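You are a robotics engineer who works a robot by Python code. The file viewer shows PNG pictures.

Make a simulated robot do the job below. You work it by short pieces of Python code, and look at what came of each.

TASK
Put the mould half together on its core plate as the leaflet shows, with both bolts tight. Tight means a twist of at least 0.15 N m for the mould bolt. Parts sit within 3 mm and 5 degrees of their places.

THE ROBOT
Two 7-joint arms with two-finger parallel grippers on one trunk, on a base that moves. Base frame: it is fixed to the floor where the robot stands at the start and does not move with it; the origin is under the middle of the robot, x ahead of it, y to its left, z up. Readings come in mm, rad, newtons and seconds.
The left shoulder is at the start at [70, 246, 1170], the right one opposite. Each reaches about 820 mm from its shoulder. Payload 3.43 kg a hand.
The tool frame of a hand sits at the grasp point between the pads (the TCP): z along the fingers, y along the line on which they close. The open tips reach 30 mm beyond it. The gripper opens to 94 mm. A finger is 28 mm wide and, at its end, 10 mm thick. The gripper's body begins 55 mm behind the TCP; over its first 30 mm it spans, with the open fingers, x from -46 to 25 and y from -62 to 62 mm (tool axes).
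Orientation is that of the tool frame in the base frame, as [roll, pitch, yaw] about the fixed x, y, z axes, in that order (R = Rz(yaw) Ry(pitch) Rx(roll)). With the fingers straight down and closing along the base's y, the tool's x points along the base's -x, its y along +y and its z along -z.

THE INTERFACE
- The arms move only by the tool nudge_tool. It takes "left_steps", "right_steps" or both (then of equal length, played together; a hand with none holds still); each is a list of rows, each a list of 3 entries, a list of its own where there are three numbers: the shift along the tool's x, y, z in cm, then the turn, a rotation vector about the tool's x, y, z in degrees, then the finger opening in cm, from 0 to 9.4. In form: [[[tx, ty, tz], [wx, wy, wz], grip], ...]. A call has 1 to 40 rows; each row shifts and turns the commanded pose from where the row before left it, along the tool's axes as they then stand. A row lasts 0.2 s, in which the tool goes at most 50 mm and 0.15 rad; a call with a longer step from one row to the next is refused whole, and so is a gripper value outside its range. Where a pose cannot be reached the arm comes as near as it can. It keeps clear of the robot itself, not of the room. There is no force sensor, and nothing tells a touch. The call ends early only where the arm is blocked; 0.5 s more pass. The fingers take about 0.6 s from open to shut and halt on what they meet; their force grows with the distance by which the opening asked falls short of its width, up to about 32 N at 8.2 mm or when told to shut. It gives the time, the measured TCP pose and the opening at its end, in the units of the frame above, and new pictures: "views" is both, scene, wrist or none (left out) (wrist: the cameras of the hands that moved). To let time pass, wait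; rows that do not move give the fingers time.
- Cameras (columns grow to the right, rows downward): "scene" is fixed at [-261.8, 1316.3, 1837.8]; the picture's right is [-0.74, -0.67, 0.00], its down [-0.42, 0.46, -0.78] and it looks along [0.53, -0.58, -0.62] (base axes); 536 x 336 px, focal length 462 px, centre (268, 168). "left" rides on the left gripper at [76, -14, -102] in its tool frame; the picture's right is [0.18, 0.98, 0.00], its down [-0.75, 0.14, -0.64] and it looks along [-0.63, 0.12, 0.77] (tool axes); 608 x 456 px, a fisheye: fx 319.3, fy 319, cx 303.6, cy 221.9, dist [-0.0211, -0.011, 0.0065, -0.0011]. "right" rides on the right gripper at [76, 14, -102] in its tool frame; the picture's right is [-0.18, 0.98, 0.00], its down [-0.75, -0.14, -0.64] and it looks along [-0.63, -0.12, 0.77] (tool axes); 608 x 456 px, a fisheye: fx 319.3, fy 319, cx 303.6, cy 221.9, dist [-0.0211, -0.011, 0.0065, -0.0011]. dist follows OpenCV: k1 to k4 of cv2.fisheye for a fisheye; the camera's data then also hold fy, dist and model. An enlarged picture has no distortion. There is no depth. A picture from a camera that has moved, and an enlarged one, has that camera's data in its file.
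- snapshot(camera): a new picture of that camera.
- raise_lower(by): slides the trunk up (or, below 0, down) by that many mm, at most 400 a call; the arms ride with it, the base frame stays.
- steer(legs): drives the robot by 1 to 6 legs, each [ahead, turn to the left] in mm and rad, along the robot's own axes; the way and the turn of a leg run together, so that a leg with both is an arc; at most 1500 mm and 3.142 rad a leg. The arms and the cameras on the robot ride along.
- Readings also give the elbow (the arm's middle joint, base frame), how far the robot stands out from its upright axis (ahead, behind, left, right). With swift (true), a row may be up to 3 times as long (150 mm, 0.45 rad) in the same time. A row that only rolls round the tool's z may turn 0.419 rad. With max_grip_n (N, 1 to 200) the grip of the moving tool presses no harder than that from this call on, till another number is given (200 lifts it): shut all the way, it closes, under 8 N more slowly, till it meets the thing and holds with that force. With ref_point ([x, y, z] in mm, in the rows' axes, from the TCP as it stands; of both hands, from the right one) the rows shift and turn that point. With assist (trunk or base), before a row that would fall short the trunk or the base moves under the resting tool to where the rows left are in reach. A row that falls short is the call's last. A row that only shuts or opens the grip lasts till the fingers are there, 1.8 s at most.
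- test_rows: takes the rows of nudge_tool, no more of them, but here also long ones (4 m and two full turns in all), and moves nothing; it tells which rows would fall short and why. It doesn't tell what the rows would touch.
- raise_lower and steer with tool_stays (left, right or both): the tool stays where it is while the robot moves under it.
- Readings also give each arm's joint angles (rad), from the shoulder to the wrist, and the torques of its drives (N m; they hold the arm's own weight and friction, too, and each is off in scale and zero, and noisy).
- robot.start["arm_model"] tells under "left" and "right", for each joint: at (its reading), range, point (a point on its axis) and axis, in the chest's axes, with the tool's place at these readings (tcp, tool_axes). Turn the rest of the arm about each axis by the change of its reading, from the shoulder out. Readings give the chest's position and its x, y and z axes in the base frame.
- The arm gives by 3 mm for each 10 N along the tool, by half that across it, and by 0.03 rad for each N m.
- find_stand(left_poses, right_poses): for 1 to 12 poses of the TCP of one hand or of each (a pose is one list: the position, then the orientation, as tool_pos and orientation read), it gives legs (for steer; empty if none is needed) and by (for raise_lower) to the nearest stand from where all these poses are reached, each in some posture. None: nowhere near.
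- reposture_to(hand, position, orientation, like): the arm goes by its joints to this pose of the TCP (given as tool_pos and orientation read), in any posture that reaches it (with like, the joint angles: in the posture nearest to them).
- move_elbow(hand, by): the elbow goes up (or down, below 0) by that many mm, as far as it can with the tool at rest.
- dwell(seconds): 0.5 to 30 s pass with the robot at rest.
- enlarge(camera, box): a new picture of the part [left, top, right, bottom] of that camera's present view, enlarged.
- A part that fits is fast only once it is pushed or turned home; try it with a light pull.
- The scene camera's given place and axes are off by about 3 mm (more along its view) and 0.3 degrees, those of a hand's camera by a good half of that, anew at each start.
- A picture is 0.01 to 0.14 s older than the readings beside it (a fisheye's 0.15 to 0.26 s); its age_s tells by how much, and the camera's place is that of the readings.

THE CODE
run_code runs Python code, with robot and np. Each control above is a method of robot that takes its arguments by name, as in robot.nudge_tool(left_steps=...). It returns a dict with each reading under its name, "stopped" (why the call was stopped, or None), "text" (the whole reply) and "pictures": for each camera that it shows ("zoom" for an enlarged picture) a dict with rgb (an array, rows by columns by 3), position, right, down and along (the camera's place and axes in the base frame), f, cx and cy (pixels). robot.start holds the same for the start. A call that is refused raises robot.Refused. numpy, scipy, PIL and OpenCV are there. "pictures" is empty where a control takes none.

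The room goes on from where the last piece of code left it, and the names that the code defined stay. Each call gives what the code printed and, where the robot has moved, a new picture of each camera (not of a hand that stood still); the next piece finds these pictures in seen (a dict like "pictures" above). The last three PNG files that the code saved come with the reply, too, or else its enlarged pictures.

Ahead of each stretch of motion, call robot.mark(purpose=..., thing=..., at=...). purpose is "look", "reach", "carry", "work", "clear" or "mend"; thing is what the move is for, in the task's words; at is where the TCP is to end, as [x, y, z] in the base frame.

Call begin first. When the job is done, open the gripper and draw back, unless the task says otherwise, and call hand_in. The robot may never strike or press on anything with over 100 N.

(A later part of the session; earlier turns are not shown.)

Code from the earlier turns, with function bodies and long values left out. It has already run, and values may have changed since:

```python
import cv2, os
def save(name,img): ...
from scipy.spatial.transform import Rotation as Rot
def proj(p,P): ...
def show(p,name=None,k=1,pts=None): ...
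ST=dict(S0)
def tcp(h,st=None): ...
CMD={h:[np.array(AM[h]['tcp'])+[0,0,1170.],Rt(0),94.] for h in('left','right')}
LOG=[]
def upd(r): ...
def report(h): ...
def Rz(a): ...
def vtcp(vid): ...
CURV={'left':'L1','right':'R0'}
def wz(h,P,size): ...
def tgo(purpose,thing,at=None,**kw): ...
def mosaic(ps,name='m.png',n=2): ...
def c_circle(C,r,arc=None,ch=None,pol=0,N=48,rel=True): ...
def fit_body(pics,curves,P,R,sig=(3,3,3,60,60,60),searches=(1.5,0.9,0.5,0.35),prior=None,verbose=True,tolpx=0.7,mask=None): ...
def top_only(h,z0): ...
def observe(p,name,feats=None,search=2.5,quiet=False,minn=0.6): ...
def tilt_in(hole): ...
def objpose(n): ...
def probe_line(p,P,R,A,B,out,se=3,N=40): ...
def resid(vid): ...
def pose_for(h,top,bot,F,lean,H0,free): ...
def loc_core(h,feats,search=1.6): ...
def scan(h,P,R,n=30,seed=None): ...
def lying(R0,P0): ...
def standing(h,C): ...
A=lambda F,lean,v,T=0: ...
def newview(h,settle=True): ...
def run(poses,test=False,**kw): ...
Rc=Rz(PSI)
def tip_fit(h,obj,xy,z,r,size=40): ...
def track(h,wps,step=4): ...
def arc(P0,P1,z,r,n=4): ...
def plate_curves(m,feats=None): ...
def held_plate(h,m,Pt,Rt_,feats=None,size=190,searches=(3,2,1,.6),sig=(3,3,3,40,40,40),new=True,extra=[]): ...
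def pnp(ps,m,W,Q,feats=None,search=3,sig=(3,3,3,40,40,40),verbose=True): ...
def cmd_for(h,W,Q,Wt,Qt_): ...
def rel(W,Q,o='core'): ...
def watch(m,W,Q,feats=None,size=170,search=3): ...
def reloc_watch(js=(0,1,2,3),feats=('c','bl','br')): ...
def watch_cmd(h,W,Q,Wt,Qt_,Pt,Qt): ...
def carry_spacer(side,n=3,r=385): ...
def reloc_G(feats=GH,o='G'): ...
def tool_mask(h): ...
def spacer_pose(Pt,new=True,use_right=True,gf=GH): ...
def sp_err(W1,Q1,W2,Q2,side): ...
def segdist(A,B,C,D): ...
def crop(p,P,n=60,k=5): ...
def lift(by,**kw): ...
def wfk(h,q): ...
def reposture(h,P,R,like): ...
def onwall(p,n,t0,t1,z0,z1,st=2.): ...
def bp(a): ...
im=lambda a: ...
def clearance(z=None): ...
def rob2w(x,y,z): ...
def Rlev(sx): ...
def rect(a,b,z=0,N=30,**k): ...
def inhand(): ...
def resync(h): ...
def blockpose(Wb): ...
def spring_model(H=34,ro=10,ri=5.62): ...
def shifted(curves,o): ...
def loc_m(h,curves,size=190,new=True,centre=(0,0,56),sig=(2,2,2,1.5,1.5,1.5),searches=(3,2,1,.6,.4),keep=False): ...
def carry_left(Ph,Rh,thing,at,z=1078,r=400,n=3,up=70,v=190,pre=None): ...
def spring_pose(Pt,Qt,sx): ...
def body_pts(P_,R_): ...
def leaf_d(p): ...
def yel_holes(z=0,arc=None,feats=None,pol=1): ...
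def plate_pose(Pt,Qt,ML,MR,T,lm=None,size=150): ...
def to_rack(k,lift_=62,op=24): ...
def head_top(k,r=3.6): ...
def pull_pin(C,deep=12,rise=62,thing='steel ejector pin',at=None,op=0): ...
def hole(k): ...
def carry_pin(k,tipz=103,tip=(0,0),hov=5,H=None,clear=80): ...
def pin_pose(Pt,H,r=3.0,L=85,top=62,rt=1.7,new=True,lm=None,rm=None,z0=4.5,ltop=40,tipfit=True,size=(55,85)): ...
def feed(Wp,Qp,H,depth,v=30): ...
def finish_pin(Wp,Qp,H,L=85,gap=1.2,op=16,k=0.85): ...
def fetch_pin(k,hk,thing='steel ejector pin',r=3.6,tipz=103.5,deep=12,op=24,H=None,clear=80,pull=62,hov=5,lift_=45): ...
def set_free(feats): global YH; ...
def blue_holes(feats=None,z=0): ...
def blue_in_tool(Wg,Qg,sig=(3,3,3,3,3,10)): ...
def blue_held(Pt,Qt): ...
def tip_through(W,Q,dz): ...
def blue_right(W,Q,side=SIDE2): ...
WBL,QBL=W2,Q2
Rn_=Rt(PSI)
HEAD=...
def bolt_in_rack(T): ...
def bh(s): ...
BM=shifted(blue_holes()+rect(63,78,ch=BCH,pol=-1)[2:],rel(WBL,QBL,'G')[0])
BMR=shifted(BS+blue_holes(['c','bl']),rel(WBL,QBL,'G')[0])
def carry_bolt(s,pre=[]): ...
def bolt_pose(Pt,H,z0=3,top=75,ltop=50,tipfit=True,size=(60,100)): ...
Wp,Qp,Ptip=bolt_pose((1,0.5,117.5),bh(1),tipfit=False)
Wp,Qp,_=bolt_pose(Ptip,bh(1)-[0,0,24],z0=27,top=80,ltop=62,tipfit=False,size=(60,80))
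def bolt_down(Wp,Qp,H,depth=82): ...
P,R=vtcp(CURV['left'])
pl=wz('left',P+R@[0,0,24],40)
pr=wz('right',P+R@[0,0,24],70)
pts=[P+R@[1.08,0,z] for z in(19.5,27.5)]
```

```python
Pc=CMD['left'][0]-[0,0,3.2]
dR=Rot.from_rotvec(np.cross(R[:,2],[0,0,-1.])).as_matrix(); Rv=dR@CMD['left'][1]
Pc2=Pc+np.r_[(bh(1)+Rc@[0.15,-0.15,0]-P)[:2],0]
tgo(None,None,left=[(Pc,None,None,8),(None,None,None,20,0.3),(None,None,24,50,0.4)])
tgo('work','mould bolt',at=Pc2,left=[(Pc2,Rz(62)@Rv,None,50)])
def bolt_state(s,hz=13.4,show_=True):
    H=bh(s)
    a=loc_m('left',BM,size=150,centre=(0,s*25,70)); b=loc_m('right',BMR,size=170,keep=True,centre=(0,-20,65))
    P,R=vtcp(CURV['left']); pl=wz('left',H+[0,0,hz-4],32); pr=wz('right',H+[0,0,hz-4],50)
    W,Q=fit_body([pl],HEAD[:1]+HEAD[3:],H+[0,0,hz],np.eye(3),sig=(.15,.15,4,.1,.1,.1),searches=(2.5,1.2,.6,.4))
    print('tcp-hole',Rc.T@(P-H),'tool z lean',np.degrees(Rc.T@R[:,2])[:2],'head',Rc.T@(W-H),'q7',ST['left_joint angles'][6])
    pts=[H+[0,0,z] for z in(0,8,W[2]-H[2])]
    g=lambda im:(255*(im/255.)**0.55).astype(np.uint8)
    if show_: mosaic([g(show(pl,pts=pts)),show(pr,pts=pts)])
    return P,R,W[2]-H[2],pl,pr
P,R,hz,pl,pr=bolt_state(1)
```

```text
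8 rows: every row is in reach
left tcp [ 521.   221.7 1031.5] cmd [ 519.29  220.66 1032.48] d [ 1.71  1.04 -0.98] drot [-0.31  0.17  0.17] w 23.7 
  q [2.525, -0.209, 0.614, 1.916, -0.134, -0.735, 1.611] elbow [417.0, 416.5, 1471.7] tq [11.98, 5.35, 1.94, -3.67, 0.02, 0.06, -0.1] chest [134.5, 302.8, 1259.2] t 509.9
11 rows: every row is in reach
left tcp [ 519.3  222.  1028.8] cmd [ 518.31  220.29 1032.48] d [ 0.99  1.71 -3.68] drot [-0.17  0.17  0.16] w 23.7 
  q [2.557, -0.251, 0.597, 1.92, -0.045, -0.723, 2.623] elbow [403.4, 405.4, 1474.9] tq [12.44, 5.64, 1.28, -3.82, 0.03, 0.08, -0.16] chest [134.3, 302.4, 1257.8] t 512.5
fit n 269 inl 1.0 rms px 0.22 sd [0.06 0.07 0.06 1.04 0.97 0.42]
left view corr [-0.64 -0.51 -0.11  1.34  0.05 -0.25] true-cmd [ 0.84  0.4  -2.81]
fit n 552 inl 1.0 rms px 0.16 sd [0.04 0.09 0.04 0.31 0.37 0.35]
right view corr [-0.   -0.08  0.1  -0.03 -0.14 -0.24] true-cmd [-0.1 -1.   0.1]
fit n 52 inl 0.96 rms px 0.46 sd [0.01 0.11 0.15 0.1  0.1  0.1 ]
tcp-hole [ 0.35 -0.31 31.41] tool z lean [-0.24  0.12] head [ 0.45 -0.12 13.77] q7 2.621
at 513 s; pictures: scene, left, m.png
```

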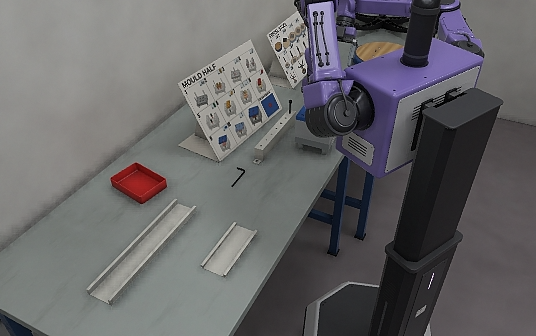

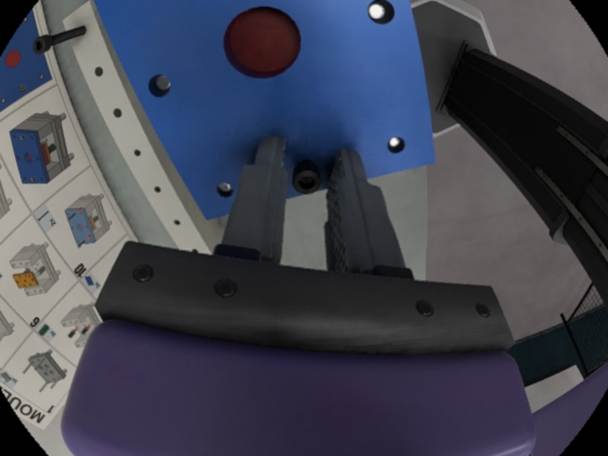

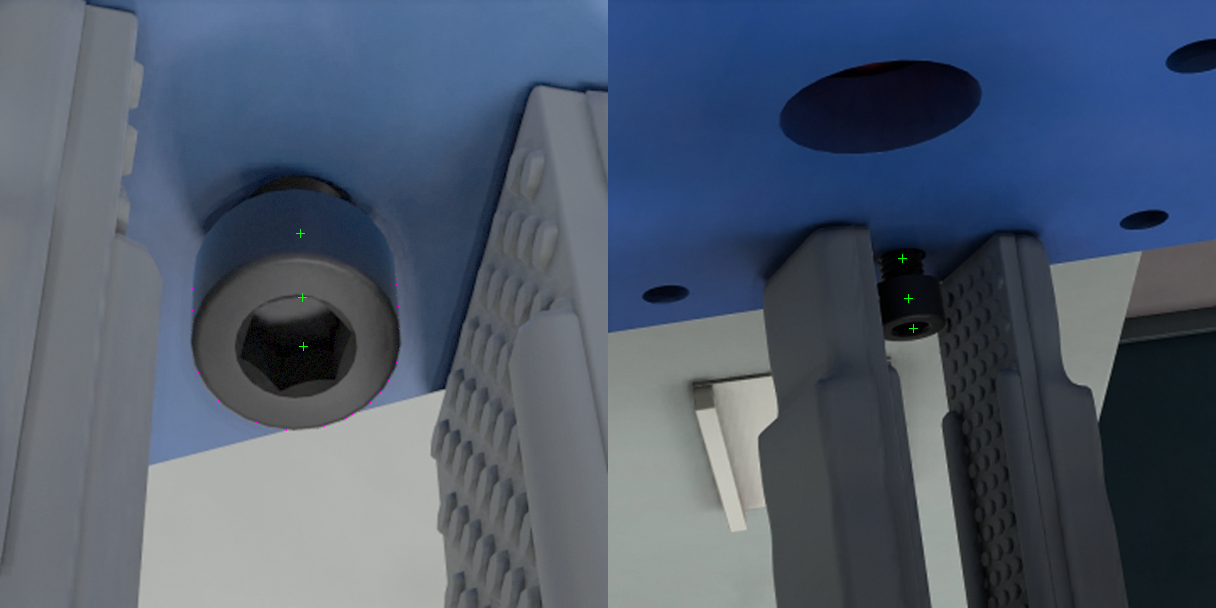

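```python
def roll_rows(th,g):
    prof=[0.2,0.35]; rest=abs(th)-0.55-0.45; n=int(np.ceil(rest/0.41)); prof+= [rest/n]*n+[0.3,0.15]
    return [[[0,0,0],[0,0,float(np.degrees(np.sign(th)*a))],g/10] for a in prof]
def still(g,n=1): return [[[0,0,0],[0,0,0],g/10]]*n
def raw(h,rows,test=False):
    if test: r=robot.test_rows(**{h+'_steps':rows}); print(r['text']); return r
    r=robot.nudge_tool(**{h+'_steps':rows}); upd(r); ST['_moved']=True
    P,R,g=CMD[h]
    for t_,w_,g in rows: P=P+R@(np.array(t_)*10); R=R@Rot.from_rotvec(np.radians(w_)).as_matrix()
    CMD[h]=[P,R,g*10]
    if r['stopped']: print('STOPPED',r['text'])
    report(h); return r
def shift_row(d,g,dR=None):
    R=CMD['left'][1]; w=[0,0,0] if dR is None else np.degrees(Rot.from_matrix(R.T@dR@R).as_rotvec()).tolist()
    return [[(R.T@np.array(d,float)/10).tolist(),w,g/10]]
TH=5.45
rows=shift_row([0,0,0.9],24)+still(24)+still(0,2)+shift_row([0,0,-0.9],0)+roll_rows(TH,0)+still(0,2)
r=raw('left',rows,test=True); assert 'every row is in reach' in r['text']
raw('left',rows)
def tq7(n=6):
    v=[]
    for i in range(n):
        s=robot.snapshot(camera='left')
        if 'left_joint torques' not in s: return ST['left_joint torques'][6]
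        v.append(s['left_joint torques'][6])
    return np.mean(v),np.std(v)
print('tq7',tq7())
raw('left',still(24,2))
P,R,hz,pl,pr=bolt_state(1,12.8)
```

```text
every row is in reach
left tcp [ 518.9  222.1 1028.8] cmd [ 518.31  220.29 1032.48] d [ 0.59  1.81 -3.68] drot [ 0.03 -0.03  0.04] w 11.7 
  q [1.66, 0.387, 1.368, 1.916, -1.044, -1.665, -1.815] elbow [543.3, 547.8, 1280.4] tq [15.21, 0.73, 8.34, 0.68, -0.07, 0.14, -0.16] chest [132.6, 302.8, 1262.4] t 517.9
tq7 -0.16
left tcp [ 519.1  221.9 1028.7] cmd [ 518.31  220.29 1032.48] d [ 0.79  1.61 -3.78] drot [ 0.03 -0.03  0.04] w 23.7 
  q [1.66, 0.387, 1.368, 1.916, -1.044, -1.663, -1.815] elbow [543.3, 547.8, 1280.4] tq [14.63, 0.29, 8.08, 0.78, 0.03, 0.08, -0.09] chest [132.8, 302.7, 1262.3] t 518.6
fit n 267 inl 0.97 rms px 0.28 sd [0.07 0.06 0.05 0.87 1.09 0.36]
left view corr [ 0.02 -0.86  0.32 -1.08 -0.49 -2.  ] true-cmd [ 0.79  0.44 -2.95]
fit n 558 inl 1.0 rms px 0.21 sd [0.04 0.09 0.04 0.31 0.38 0.35]
right view corr [-0.1  -0.11  0.03  0.    0.07 -1.3 ] true-cmd [-0.2  -1.11  0.13]
fit n 52 inl 1.0 rms px 0.39 sd [0.09 0.07 0.16 0.1  0.1  0.1 ]
tcp-hole [ 0.32 -0.25 31.26] tool z lean [0.01 0.29] head [ 0.2  -0.04 12.72] q7 -1.815
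at 519 s; pictures: scene, left, m.png
```

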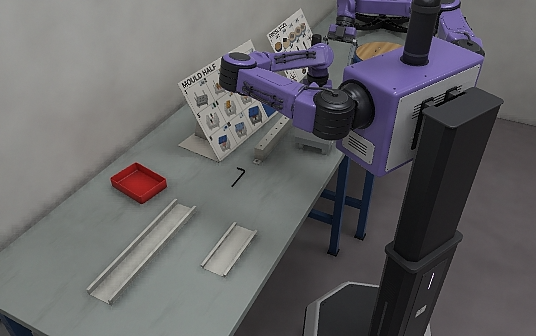

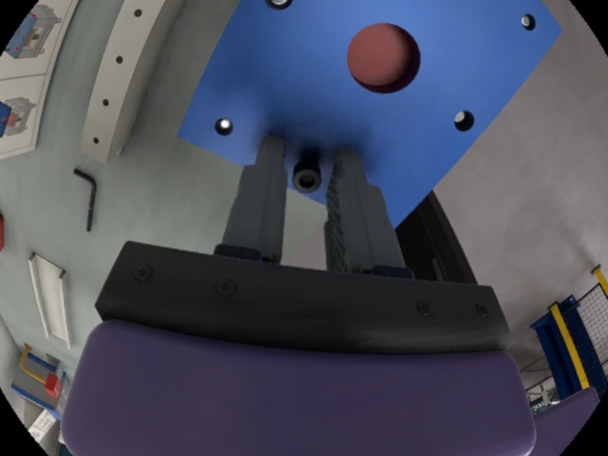

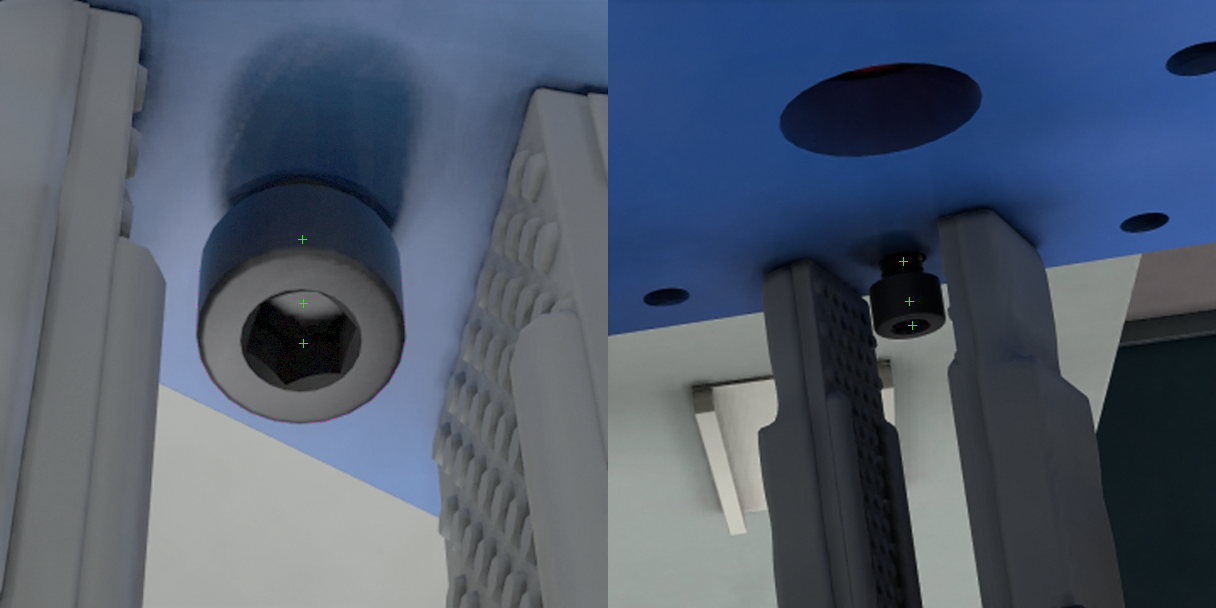

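```python
def stroke(s,back,fwd,P,hz,press=0.9,tipgap=1.4,hold=True):
    H=bh(s); e=H+Rc@[0.25,-0.1,30+tipgap+press]-P
    rows=shift_row(e,24)+roll_rows(-back,24)+still(24,2)
    rows2=still(0,2)+shift_row([0,0,-press],0)+roll_rows(fwd,0)+still(0,2)
    r=raw('left',rows,test=True); assert 'every row is in reach' in r['text']
    raw('left',rows)
    r=raw('left',rows2,test=True); assert 'every row is in reach' in r['text']
    raw('left',rows2); t7=[ST['left_joint torques'][6]]
    if hold: return t7
    raw('left',still(24,2))
    return bolt_state(s,hz)
for i,(bk,fw) in enumerate([(5.6,5.9),(5.9,5.9),(5.9,5.9)]):
    P,R,hz,pl,pr=stroke(1,bk,fw,P,hz-1.17,hold=False)
    if hz<8.3: break
```

```text
every row is in reach
left tcp [ 520.   221.4 1032. ] cmd [ 518.2   220.42 1033.52] d [ 1.8   0.98 -1.52] drot [-0.27  0.2   0.22] w 23.8 
  q [2.567, -0.253, 0.595, 1.922, -0.035, -0.728, 2.768] elbow [400.1, 405.4, 1476.5] tq [11.65, 6.0, 1.56, -3.33, -0.07, 0.13, -0.14] chest [133.3, 303.2, 1258.0] t 523.1
every row is in reach
left tcp [ 519.2  222.4 1030. ] cmd [ 518.2   220.42 1032.62] d [ 1.    1.98 -2.62] drot [-0.   -0.03 -0.37] w 11.9 
  q [1.602, 0.4, 1.424, 1.918, -1.054, -1.731, -2.089] elbow [546.5, 550.3, 1269.8] tq [15.3, -0.09, 8.14, 0.53, -0.05, -0.07, -0.1] chest [133.7, 303.2, 1261.1] t 527.7
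left tcp [ 519.4  222.2 1029.9] cmd [ 518.2   220.42 1032.62] d [ 1.2   1.78 -2.72] drot [ 0.05 -0.01  0.15] w 24.1 
  q [1.606, 0.398, 1.422, 1.918, -1.052, -1.73, -2.082] elbow [546.5, 550.3, 1269.8] tq [14.81, 0.1, 8.23, 0.98, 0.0, 0.09, -0.08] chest [133.8, 303.1, 1261.1] t 528.5
fit n 264 inl 0.98 rms px 0.25 sd [0.07 0.07 0.06 1.01 1.04 0.44]
left view corr [-0.84 -0.43  0.14 -0.46 -0.14 -2.11] true-cmd [ 0.96  0.41 -2.69]
fit n 560 inl 1.0 rms px 0.19 sd [0.04 0.09 0.04 0.31 0.37 0.35]
right view corr [-0.09 -0.28  0.05  0.41  0.15 -0.56] true-cmd [-0.29 -1.39  0.19]
fit n 52 inl 1.0 rms px 0.48 sd [0.07 0.1  0.17 0.1  0.1  0.1 ]
tcp-hole [ 0.39 -0.18 31.67] tool z lean [0.   0.36] head [ 0.33 -0.12 11.6 ] q7 -2.08
every row is in reach
left tcp [ 517.7  222.  1030.4] cmd [ 518.04  220.45 1033.25] d [-0.34  1.55 -2.85] drot [-0.1   0.31  0.34] w 24.1 
  q [2.56, -0.244, 0.6, 1.923, -0.052, -0.728, 2.786] elbow [401.2, 406.6, 1479.3] tq [12.43, 5.66, 1.6, -3.5, -0.01, -0.02, -0.09] chest [133.2, 302.8, 1258.8] t 532.9
every row is in reach
left tcp [ 517.9  222.5 1029.8] cmd [ 518.03  220.45 1032.35] d [-0.13  2.05 -2.55] drot [-0.17 -0.22 -0.19] w 11.4 
  q [1.599, 0.403, 1.428, 1.925, -1.061, -1.733, -2.086] elbow [542.5, 555.4, 1268.2] tq [14.73, -0.06, 8.21, 0.64, -0.17, 0.01, -0.11] chest [133.2, 302.7, 1261.8] t 537.5
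left tcp [ 518.   222.3 1029.6] cmd [ 518.03  220.45 1032.35] d [-0.03  1.85 -2.75] drot [-0.14 -0.15  0.21] w 23.6 
  q [1.6, 0.401, 1.426, 1.923, -1.059, -1.731, -2.077] elbow [542.5, 555.4, 1268.2] tq [14.72, 0.03, 8.25, 1.02, -0.01, 0.05, -0.09] chest [133.4, 302.7, 1261.8] t 538.5
fit n 264 inl 0.98 rms px 0.24 sd [0.06 0.07 0.06 1.01 1.04 0.43]
left view corr [ 0.67 -0.32 -0.07 -0.37 -0.54 -3.2 ] true-cmd [ 0.91  0.73 -2.7 ]
fit n 546 inl 1.0 rms px 0.18 sd [0.04 0.09 0.04 0.31 0.37 0.36]
right view corr [-0.15 -0.11 -0.    0.03  0.05 -1.28] true-cmd [-0.44 -1.5   0.18]
fit n 52 inl 1.0 rms px 0.36 sd [0.06 0.09 0.16 0.1  0.1  0.1 ]
tcp-hole [ 0.3   0.22 31.39] tool z lean [0.13 0.13] head [ 0.33 -0.08 10.36] q7 -2.077
every row is in reach
left tcp [ 518.2  220.6 1030.4] cmd [ 518.09  220.13 1033.26] d [ 0.11  0.47 -2.86] drot [-0.05 -0.04  0.1 ] w 23.6 
  q [2.557, -0.244, 0.604, 1.923, -0.068, -0.728, 2.798] elbow [403.4, 404.7, 1477.0] tq [11.67, 5.84, 1.61, -3.86, 0.05, -0.01, -0.13] chest [132.2, 302.5, 1258.8] t 543.0
every row is in reach
left tcp [ 518.9  221.9 1030.4] cmd [ 518.08  220.13 1032.36] d [ 0.82  1.77 -1.96] drot [ 0.   -0.03 -0.08] w 12.1 
  q [1.588, 0.4, 1.435, 1.918, -1.061, -1.744, -2.079] elbow [541.9, 551.7, 1262.2] tq [15.38, 0.54, 8.26, 0.9, -0.13, 0.06, -0.15] chest [133.3, 302.6, 1262.6] t 547.6
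left tcp [ 519.3  222.1 1028.6] cmd [ 518.08  220.13 1032.36] d [ 1.22  1.97 -3.76] drot [ 0.11  0.01 -0.02] w 23.9 
  q [1.588, 0.401, 1.433, 1.922, -1.061, -1.742, -2.079] elbow [544.2, 554.0, 1264.9] tq [14.94, 0.41, 8.21, 1.1, 0.02, 0.05, -0.09] chest [133.4, 302.5, 1262.5] t 548.6
fit n 267 inl 0.98 rms px 0.28 sd [0.07 0.07 0.06 1.01 1.04 0.43]
left view corr [-0.47 -0.45  0.79 -0.1  -0.58 -4.57] true-cmd [ 0.56  1.1  -2.76]
fit n 544 inl 0.99 rms px 0.25 sd [0.04 0.09 0.04 0.32 0.38 0.37]
right view corr [-0.07  0.12 -0.15 -0.08 -0.13 -0.42] true-cmd [-0.52 -1.38  0.03]
fit n 52 inl 1.0 rms px 0.45 sd [0.06 0.1  0.17 0.1  0.1  0.1 ]
tcp-hole [ 0.04  0.36 31.34] tool z lean [0.01 0.31] head [ 0.32 -0.11  9.28] q7 -2.079
at 549 s; pictures: scene, left, m.png
```

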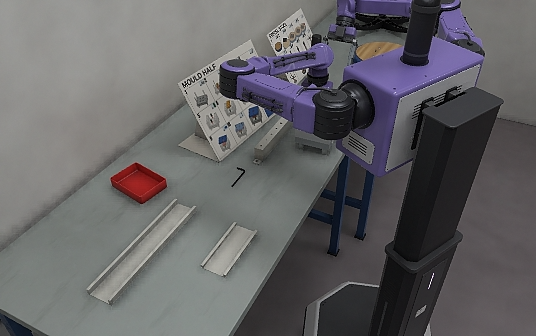

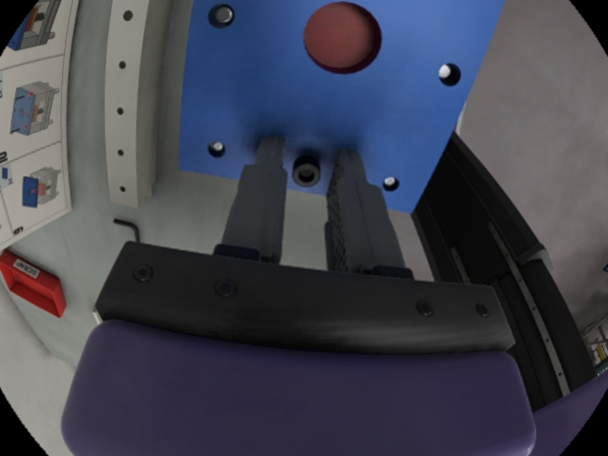

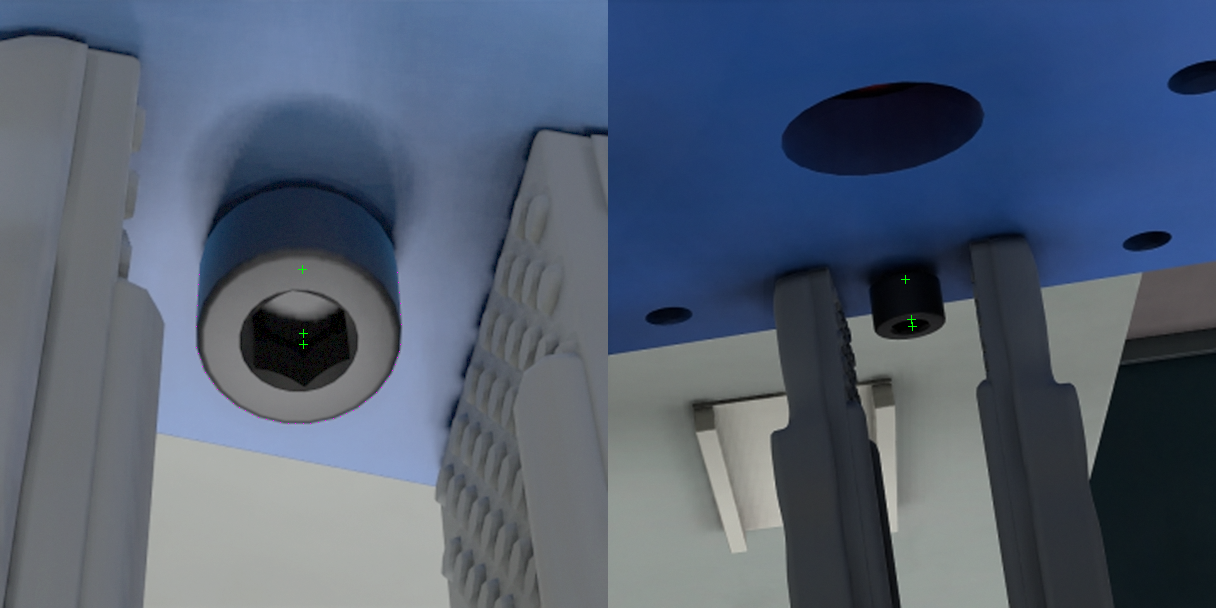

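```python
def t7mean(n=4):
    v=[ST['left_joint torques'][6]]
    for i in range(n): upd(robot.dwell(seconds=0.5)); v.append(ST['left_joint torques'][6])
    ST['_moved']=False; P_,R_=tcp('left')
    print('tq7',v,'mean',np.mean(v).round(3),'lag deg',np.degrees(Rot.from_matrix(R_@CMD['left'][1].T).as_rotvec())[2].round(2),'w',ST['left_width']); return np.mean(v)
print('free values so far',[l['left_joint torques'][6] for l in LOG[-16:] if 'left_joint torques' in l])
stroke(1,5.9,5.9,P,8.1,press=0.7,tipgap=1.2); t7mean(2)
newview('left'); pl=wz('left',bh(1)+[0,0,4],32); save('a.png',(255*(pl['rgb']/255.)**0.55).astype(np.uint8))
```

```text
free values so far [-0.12, -0.16, -0.09, -0.11, -0.14, -0.1, -0.08, -0.1, -0.09, -0.11, -0.09, -0.11, -0.13, -0.15, -0.09, -0.1]
every row is in reach
left tcp [ 520.6  221.2 1030.8] cmd [ 518.43  219.76 1032.93] d [ 2.17  1.44 -2.13] drot [-0.04  0.02  0.16] w 23.9 
  q [2.546, -0.236, 0.606, 1.916, -0.087, -0.737, 2.813] elbow [407.8, 410.8, 1476.0] tq [12.53, 5.63, 1.88, -3.76, -0.08, 0.0, -0.08] chest [132.9, 301.8, 1259.4] t 553.0
every row is in reach
left tcp [ 520.   221.2 1030.4] cmd [ 518.43  219.76 1032.23] d [ 1.57  1.44 -1.83] drot [-0.03  0.21  0.09] w 11.5 
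  q [1.585, 0.4, 1.44, 1.915, -1.056, -1.749, -2.077] elbow [545.2, 552.2, 1262.7] tq [15.61, 0.01, 8.31, 0.87, -0.24, -0.02, -0.15] chest [132.2, 302.0, 1261.8] t 557.6
tq7 [-0.15, -0.07, -0.09] mean -0.103 lag deg -0.02 w 11.5
at 559 s; pictures: scene, left, a.png
```

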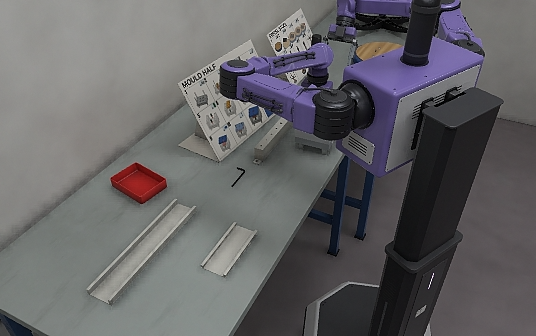

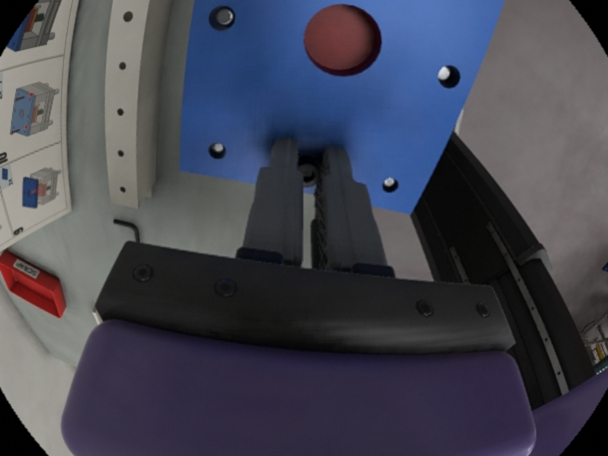

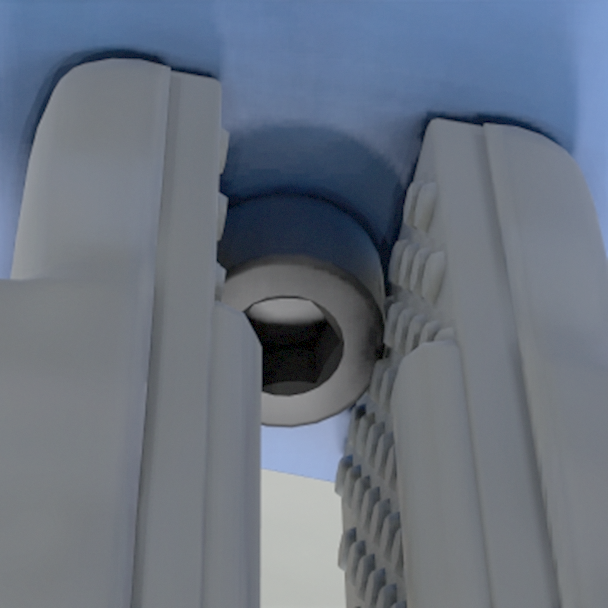

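```python
def turn(a,n=None,g=0):
    n=n or int(np.ceil(abs(a)/0.15)); return [[[0,0,0],[0,0,float(np.degrees(a/n))],g/10]]*n
rows=turn(0.7)+still(0,1); r=raw('left',rows,test=True); assert 'every row is in reach' in r['text']
raw('left',rows); t7mean(2)
newview('left'); pl=wz('left',bh(1)+[0,0,4],32); save('a.png',(255*(pl['rgb']/255.)**0.55).astype(np.uint8))
```

```text
every row is in reach
left tcp [ 520.   221.2 1030.3] cmd [ 518.43  219.76 1032.23] d [ 1.57  1.44 -1.93] drot [-0.01  0.29 -0.13] w 11.5 
  q [1.492, 0.407, 1.531, 1.913, -1.065, -1.859, -2.735] elbow [541.3, 553.2, 1238.6] tq [15.22, 0.35, 8.56, 1.55, -0.11, 0.02, -0.14] chest [133.9, 302.9, 1260.3] t 560.2
tq7 [-0.14, -0.05, -0.07] mean -0.087 lag deg -0.02 w 11.5
at 561 s; pictures: scene, left, a.png
```

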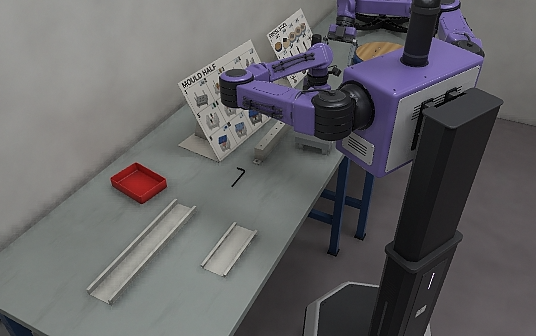

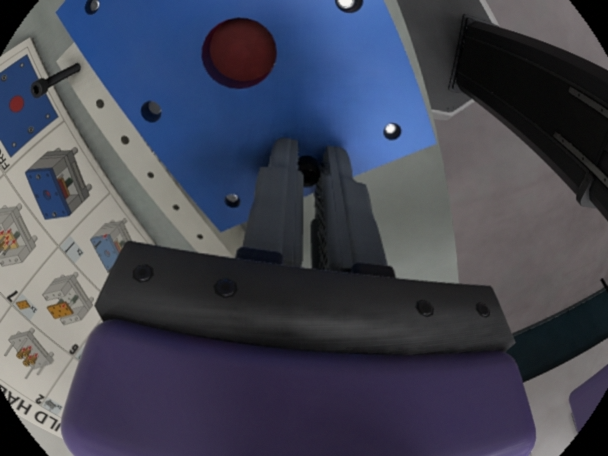

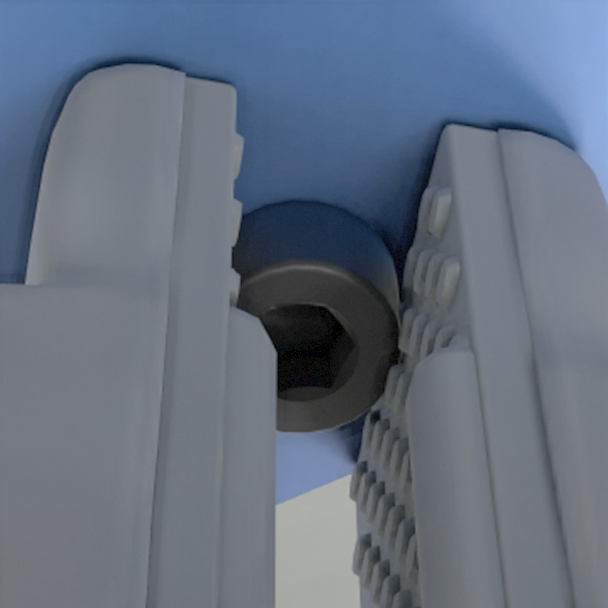

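```python
raw('left',still(24,2)); P,R,hz,pl,pr=bolt_state(1,8.1)
```

```text
left tcp [ 520.8  220.4 1029.6] cmd [ 518.43  219.76 1032.23] d [ 2.37  0.64 -2.63] drot [ 0.08  0.19 -0.02] w 23.7 
  q [1.492, 0.405, 1.531, 1.911, -1.065, -1.859, -2.735] elbow [543.1, 550.8, 1237.9] tq [14.81, 0.25, 8.28, 1.76, 0.01, 0.08, -0.09] chest [134.3, 302.6, 1260.3] t 561.9
fit n 264 inl 0.98 rms px 0.24 sd [0.06 0.06 0.05 0.94 0.94 0.39]
left view corr [-0.   -0.14  0.26 -0.21 -0.6  -3.65] true-cmd [ 1.59 -0.1  -2.39]
fit n 542 inl 0.98 rms px 0.22 sd [0.04 0.09 0.04 0.32 0.38 0.37]
right view corr [ 0.11 -0.16  0.13  0.22  0.02  0.77] true-cmd [-0.41 -1.55  0.16]
fit n 52 inl 0.83 rms px 0.43 sd [0.02 0.13 0.19 0.1  0.1  0.1 ]
tcp-hole [ 0.85 -1.56 31.57] tool z lean [-0.23  0.42] head [ 0.52 -0.01  7.65] q7 -2.735
at 562 s; pictures: scene, left, m.png
```

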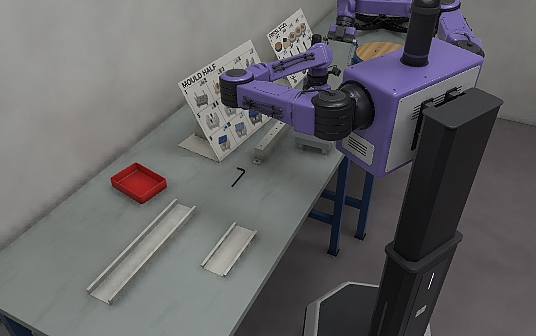

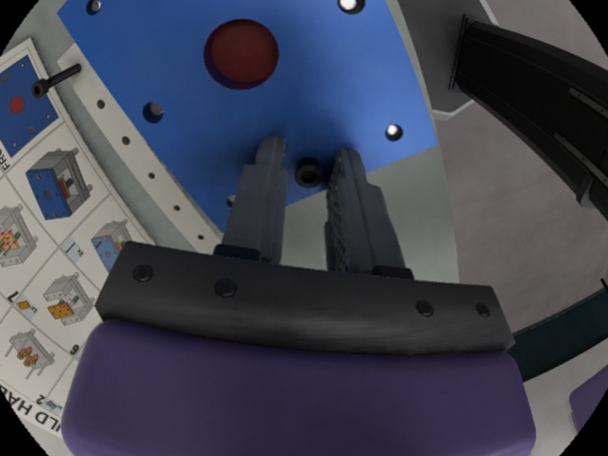

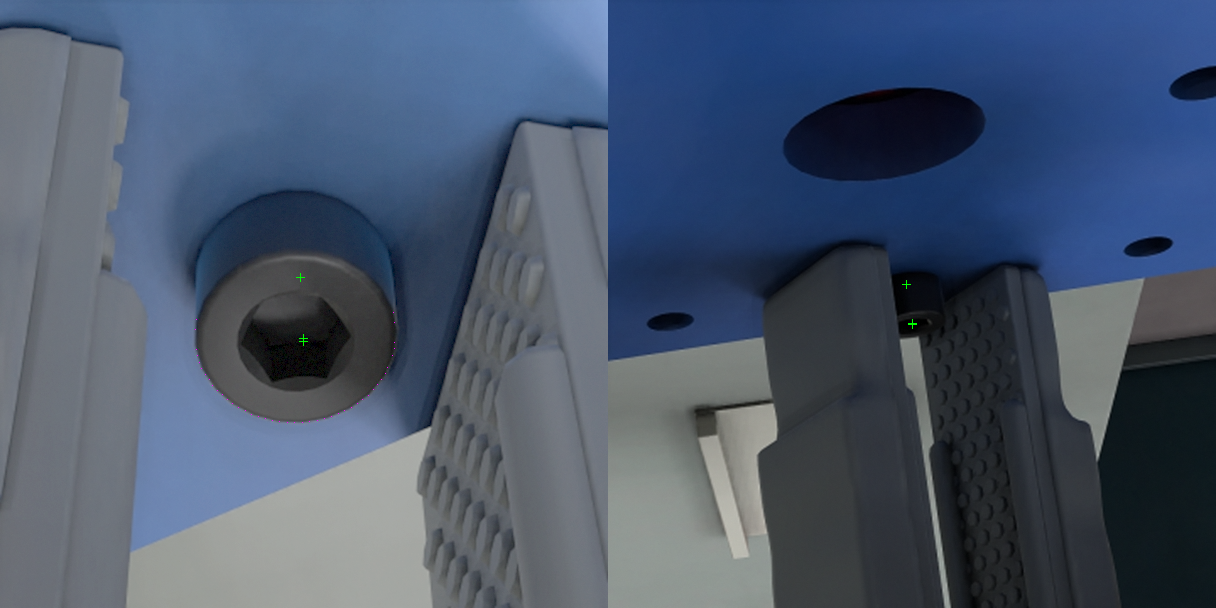

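```python
def headpic(s,name=None):
    newview('left'); pl=wz('left',bh(s)+[0,0,6],28); im=(255*(pl['rgb']/255.)**0.55).astype(np.uint8)
    return im
H=bh(1); e=H+Rc@[0.3,-0.1,30+1.1]-P; e[:2]*=0.7
rows=shift_row(e,24)+roll_rows(-3.3,24)+still(24,2)+still(0,2); r=raw('left',rows,test=True); assert 'every row is in reach' in r['text']
raw('left',rows); t7mean(1); ims=[headpic(1)]
raw('left',turn(1.0)+still(0,1)); t=t7mean(2); ims.append(headpic(1)); mosaic(ims)
```

```text
every row is in reach
left tcp [ 518.7  222.2 1029.3] cmd [ 517.75  220.61 1031.75] d [ 0.95  1.59 -2.45] drot [ 0.02 -0.09  0.04] w 12.1 
  q [1.988, 0.278, 1.077, 1.92, -0.915, -1.311, 0.305] elbow [528.8, 524.4, 1359.5] tq [13.58, 1.07, 7.34, -0.59, 0.36, 0.23, -0.15] chest [132.8, 302.3, 1260.1] t 565.8
tq7 [-0.15, -0.14] mean -0.145 lag deg 0.04 w 12.1
left tcp [ 518.9  222.1 1029.2] cmd [ 517.75  220.61 1031.75] d [ 1.15  1.49 -2.55] drot [-0.04  0.   -0.14] w 12.1 
  q [1.836, 0.346, 1.222, 1.92, -0.983, -1.487, -0.602] elbow [538.2, 542.4, 1318.6] tq [14.25, 1.36, 7.99, -0.45, -0.03, -0.01, -0.12] chest [134.2, 302.2, 1256.3] t 568.2
tq7 [-0.12, -0.06, -0.08] mean -0.087 lag deg -0.02 w 12.1
at 569 s; pictures: scene, left, m.png
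```

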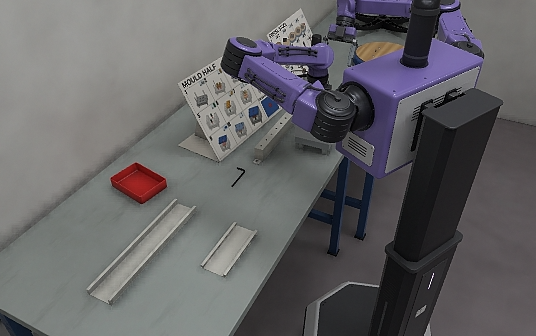

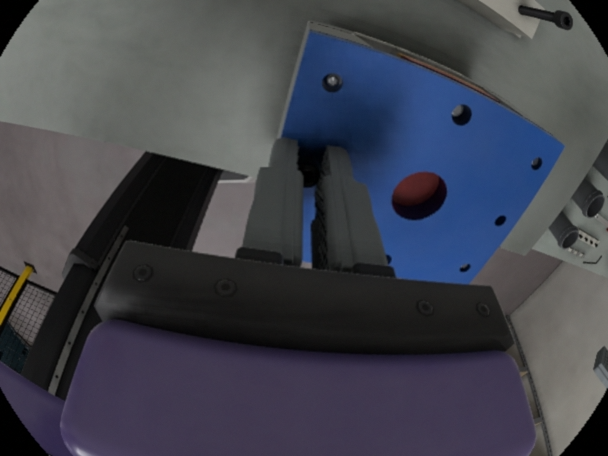

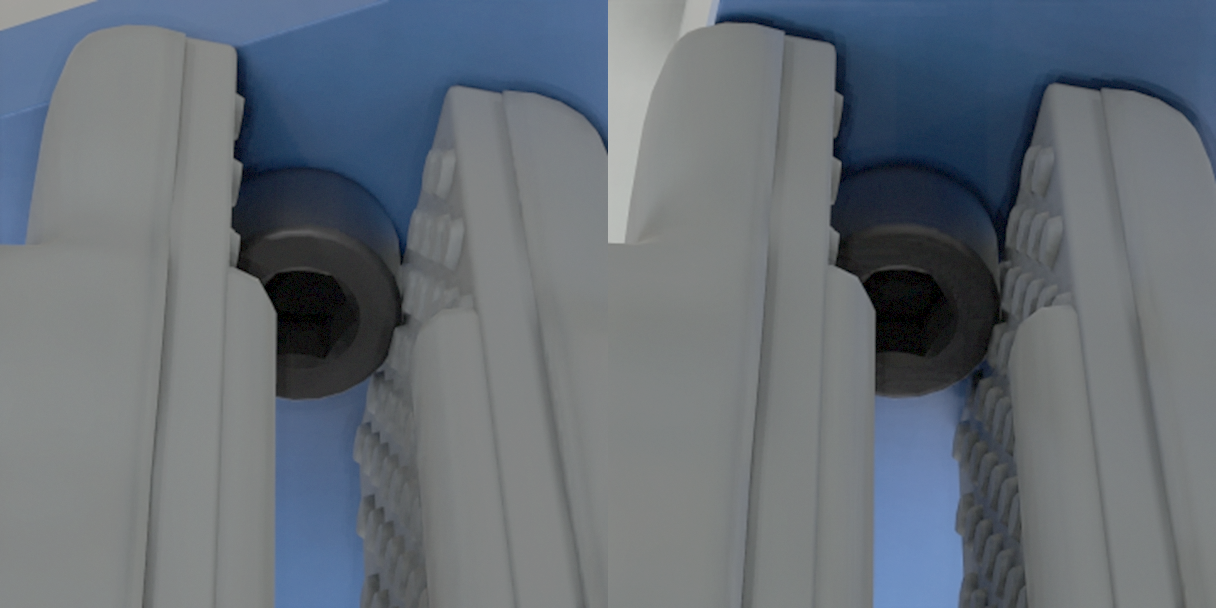

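```python
def hexang(s,hz=7.9,new=True):
    if new: a=loc_m('left',BM,size=150,centre=(0,s*25,70))
    H=bh(s); pl=wz('left',H+[0,0,hz-2],26)
    W,Q=fit_body([pl],[c_circle((0,0,-0.4),6.5,arc=(140,220),pol=1,N=24),c_circle((0,0,0),3.6,arc=(-70,70),pol=1,N=30)],H+Rc@[0.35,-0.1,hz],np.eye(3),sig=(.4,.4,.4,.1,.1,.1),searches=(1,.6,.4),verbose=False)
    g=np.arange(-7,7.01,0.04); X,Y=np.meshgrid(g,-g); P3=W+np.stack([X,Y,0*X-0.15],-1)@Rc.T
    uv=proj(pl,P3.reshape(-1,3)).reshape(*X.shape,2).astype(np.float32); im=cv2.remap(pl['rgb'],uv[...,0],uv[...,1],cv2.INTER_CUBIC)
    im=cv2.GaussianBlur(im.astype(np.float32),(0,0),2); im=(255*np.clip(im/np.percentile(im[np.hypot(X,Y)<5.5],90)/1.2,0,1)**0.7).astype(np.uint8)
    for k in range(0,360,30): cv2.line(im,(int(175+125*np.cos(np.radians(k))),int(175-125*np.sin(np.radians(k)))),(int(175+140*np.cos(np.radians(k))),int(175-140*np.sin(np.radians(k)))),(0,255,0),1)
    return im
h0=hexang(1)
raw('left',turn(0.52)+still(0,1)); t=t7mean(1); h1=hexang(1); mosaic([h0,h1])
```

```text
fit n 300 inl 0.99 rms px 0.25 sd [0.06 0.09 0.07 0.84 0.79 0.35]
left view corr [ 0.43 -1.03  0.33  0.11 -0.94 -4.04] true-cmd [ 1.88  0.13 -2.21]
left tcp [ 519.   222.  1029.2] cmd [ 517.75  220.61 1031.75] d [ 1.25  1.39 -2.55] drot [-0.19 -0.2   0.15] w 12.0 
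  q [1.754, 0.372, 1.29, 1.925, -1.021, -1.566, -1.073] elbow [541.7, 546.2, 1305.3] tq [13.52, 0.96, 7.58, 0.59, 0.48, -0.03, -0.17] chest [133.0, 303.2, 1259.0] t 570.6
tq7 [-0.17, -0.04] mean -0.105 lag deg 0.15 w 12.0
fit n 343 inl 1.0 rms px 0.24 sd [0.05 0.07 0.06 0.83 0.69 0.34]
left view corr [ 0.32 -0.91 -0.15  0.2  -1.25 -4.58] true-cmd [ 1.91 -0.05 -2.18]
at 571 s; pictures: scene, left, m.png
```

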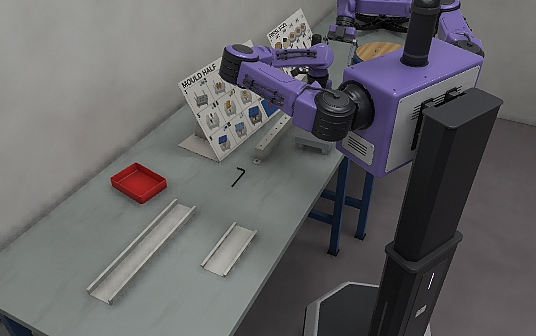

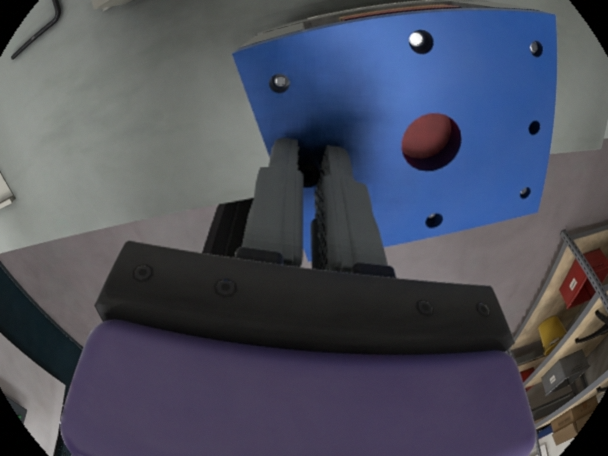

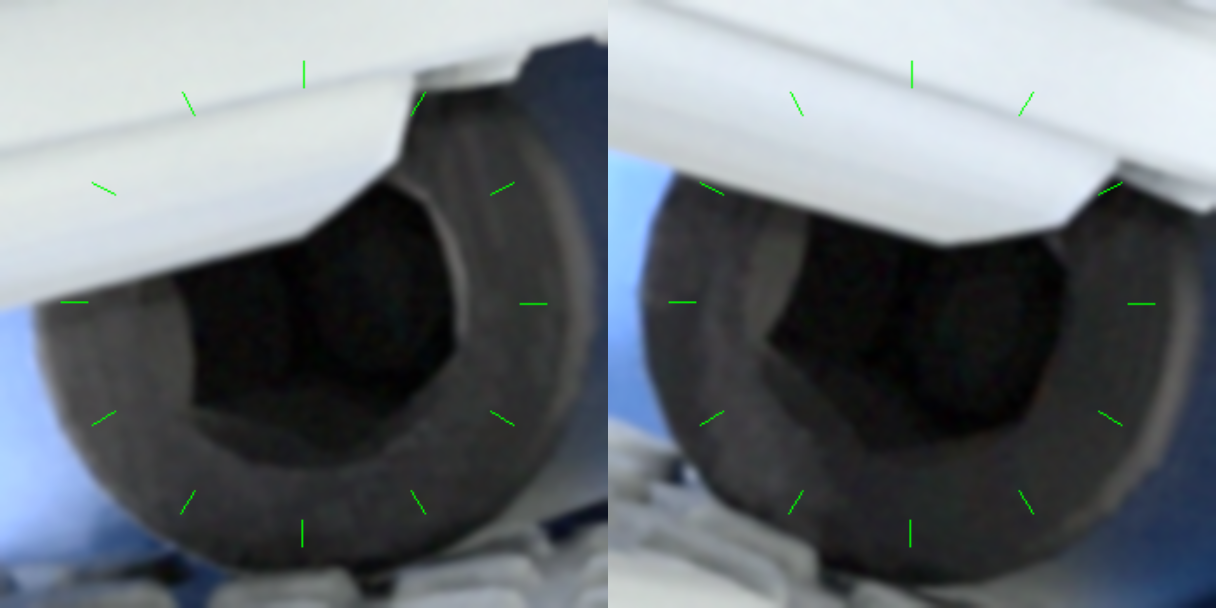

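```python
rows=turn(1.57)+still(0,0); r=raw('left',rows,test=True); assert 'every row is in reach' in r['text']
raw('left',rows); t=t7mean(2); h2=hexang(1); mosaic([h1,h2])
```

```text
every row is in reach
left tcp [ 519.4  223.2 1030.5] cmd [ 517.75  220.61 1031.75] d [ 1.65  2.59 -1.25] drot [ 0.06 -0.21  0.21] w 12.0 
  q [1.511, 0.408, 1.504, 1.922, -1.077, -1.827, -2.527] elbow [542.4, 553.9, 1243.7] tq [14.4, -1.06, 8.2, 1.81, 0.39, 0.17, -0.2] chest [132.3, 302.9, 1263.0] t 573.7
tq7 [-0.2, -0.11, -0.06] mean -0.123 lag deg 0.21 w 12.2
fit n 271 inl 0.99 rms px 0.27 sd [0.06 0.07 0.06 1.04 0.98 0.42]
left view corr [-0.25 -1.43  0.05  0.16 -0.4  -4.3 ] true-cmd [ 1.51  0.59 -1.77]
at 575 s; pictures: scene, left, m.png
```

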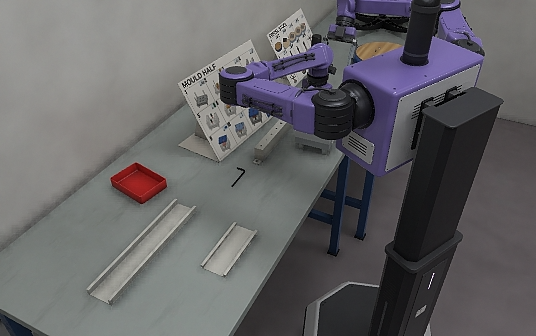

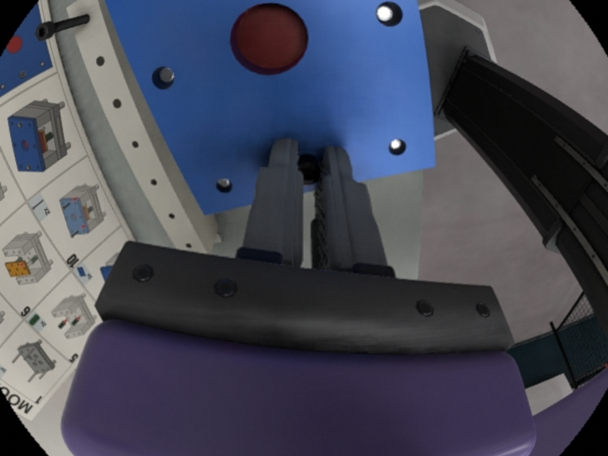

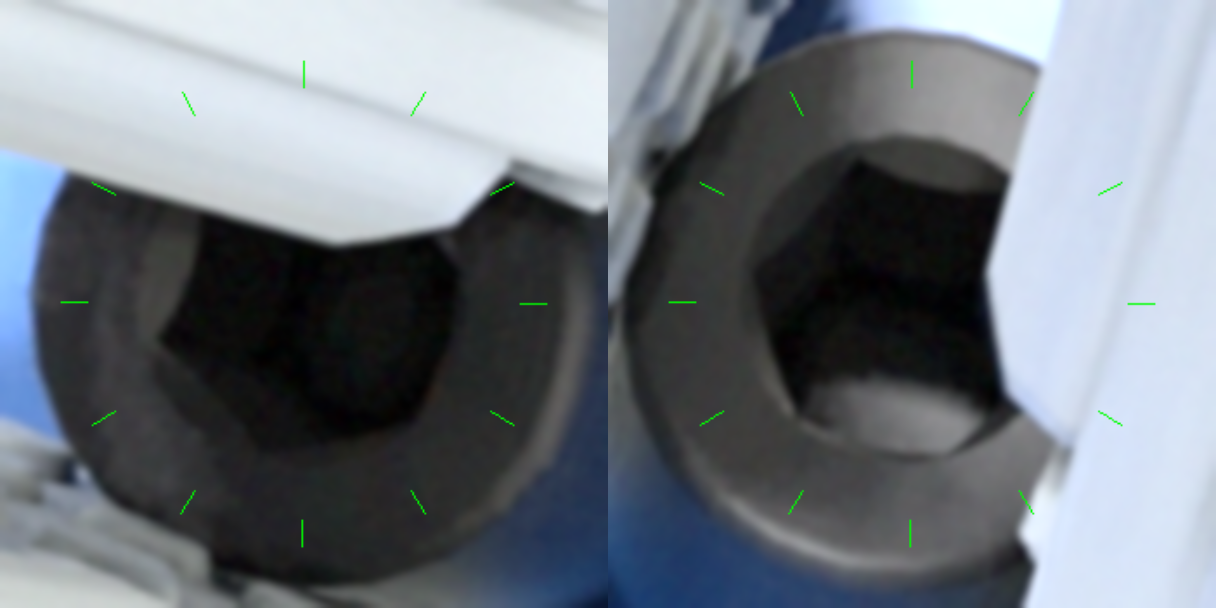

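```python
raw('left',still(24,2))
def head_both(s,hz):
    H=bh(s); a=loc_m('left',BM,size=150,centre=(0,s*25,70)); b=loc_m('right',BMR,size=170,keep=True,centre=(0,-20,65))
    P,R=vtcp(CURV['left']); pl=wz('left',H+[0,0,hz-4],28); pr=wz('right',H+[0,0,hz-4],30)
    W,Q=fit_body([pl],[c_circle((0,0,-0.4),6.5,arc=(100,260),pol=1,N=40),c_circle((0,0,0),3.6,arc=(-70,70),pol=1,N=30),c_circle((0,0,-8),6.5,arc=(-70,70),pol=1,N=30)],H+Rc@[0.35,-0.1,hz],np.eye(3),sig=(1,1,2,.1,.1,.1),searches=(1,.6,.4))
    print('tcp-hole',Rc.T@(P-H),'head by left alone',Rc.T@(W-H))
    g=lambda im:(255*(im/255.)**0.45).astype(np.uint8)
    a_=np.radians(np.arange(0,360,15)); ring=lambda z:[H+Rc@[0.35+6.5*np.cos(t),-0.1+6.5*np.sin(t),z] for t in a_]
    ims=[]
    for p in(pl,pr):
        im=g(p['rgb']).copy()
        for z,col in((0,(255,0,0)),(7.6,(0,255,0))):
            for u,v in proj(p,np.array(ring(z))): cv2.circle(im,(int(round(u)),int(round(v))),1,col,-1)
        ims.append(im)
    mosaic(ims); return P,R,W[2]-H[2]
P,R,hz=head_both(1,7.8)
```

```text
left tcp [ 518.4  222.7 1030.1] cmd [ 517.75  220.61 1031.75] d [ 0.65  2.09 -1.65] drot [ 0.06 -0.21  0.21] w 23.8 
  q [1.513, 0.41, 1.504, 1.925, -1.077, -1.827, -2.527] elbow [544.7, 557.3, 1245.0] tq [14.57, 0.29, 8.29, 1.28, 0.01, 0.06, -0.13] chest [132.2, 302.8, 1262.8] t 575.4
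fit n 271 inl 0.97 rms px 0.23 sd [0.06 0.07 0.05 1.04 0.97 0.42]
left view corr [ 0.22 -0.43 -0.17  0.31 -0.06 -3.51] true-cmd [ 0.87  1.19 -1.9 ]
fit n 543 inl 0.97 rms px 0.14 sd [0.04 0.09 0.04 0.32 0.38 0.37]
right view corr [-0.11  0.05 -0.1   0.21  0.04 -0.56] true-cmd [-0.52 -1.49  0.05]
fit n 100 inl 0.67 rms px 0.34 sd [0.01 0.07 0.11 0.1  0.1  0.1 ]
tcp-hole [ 0.19  0.91 31.59] head by left alone [ 0.44 -0.3   7.87]
at 576 s; pictures: scene, left, m.png
```

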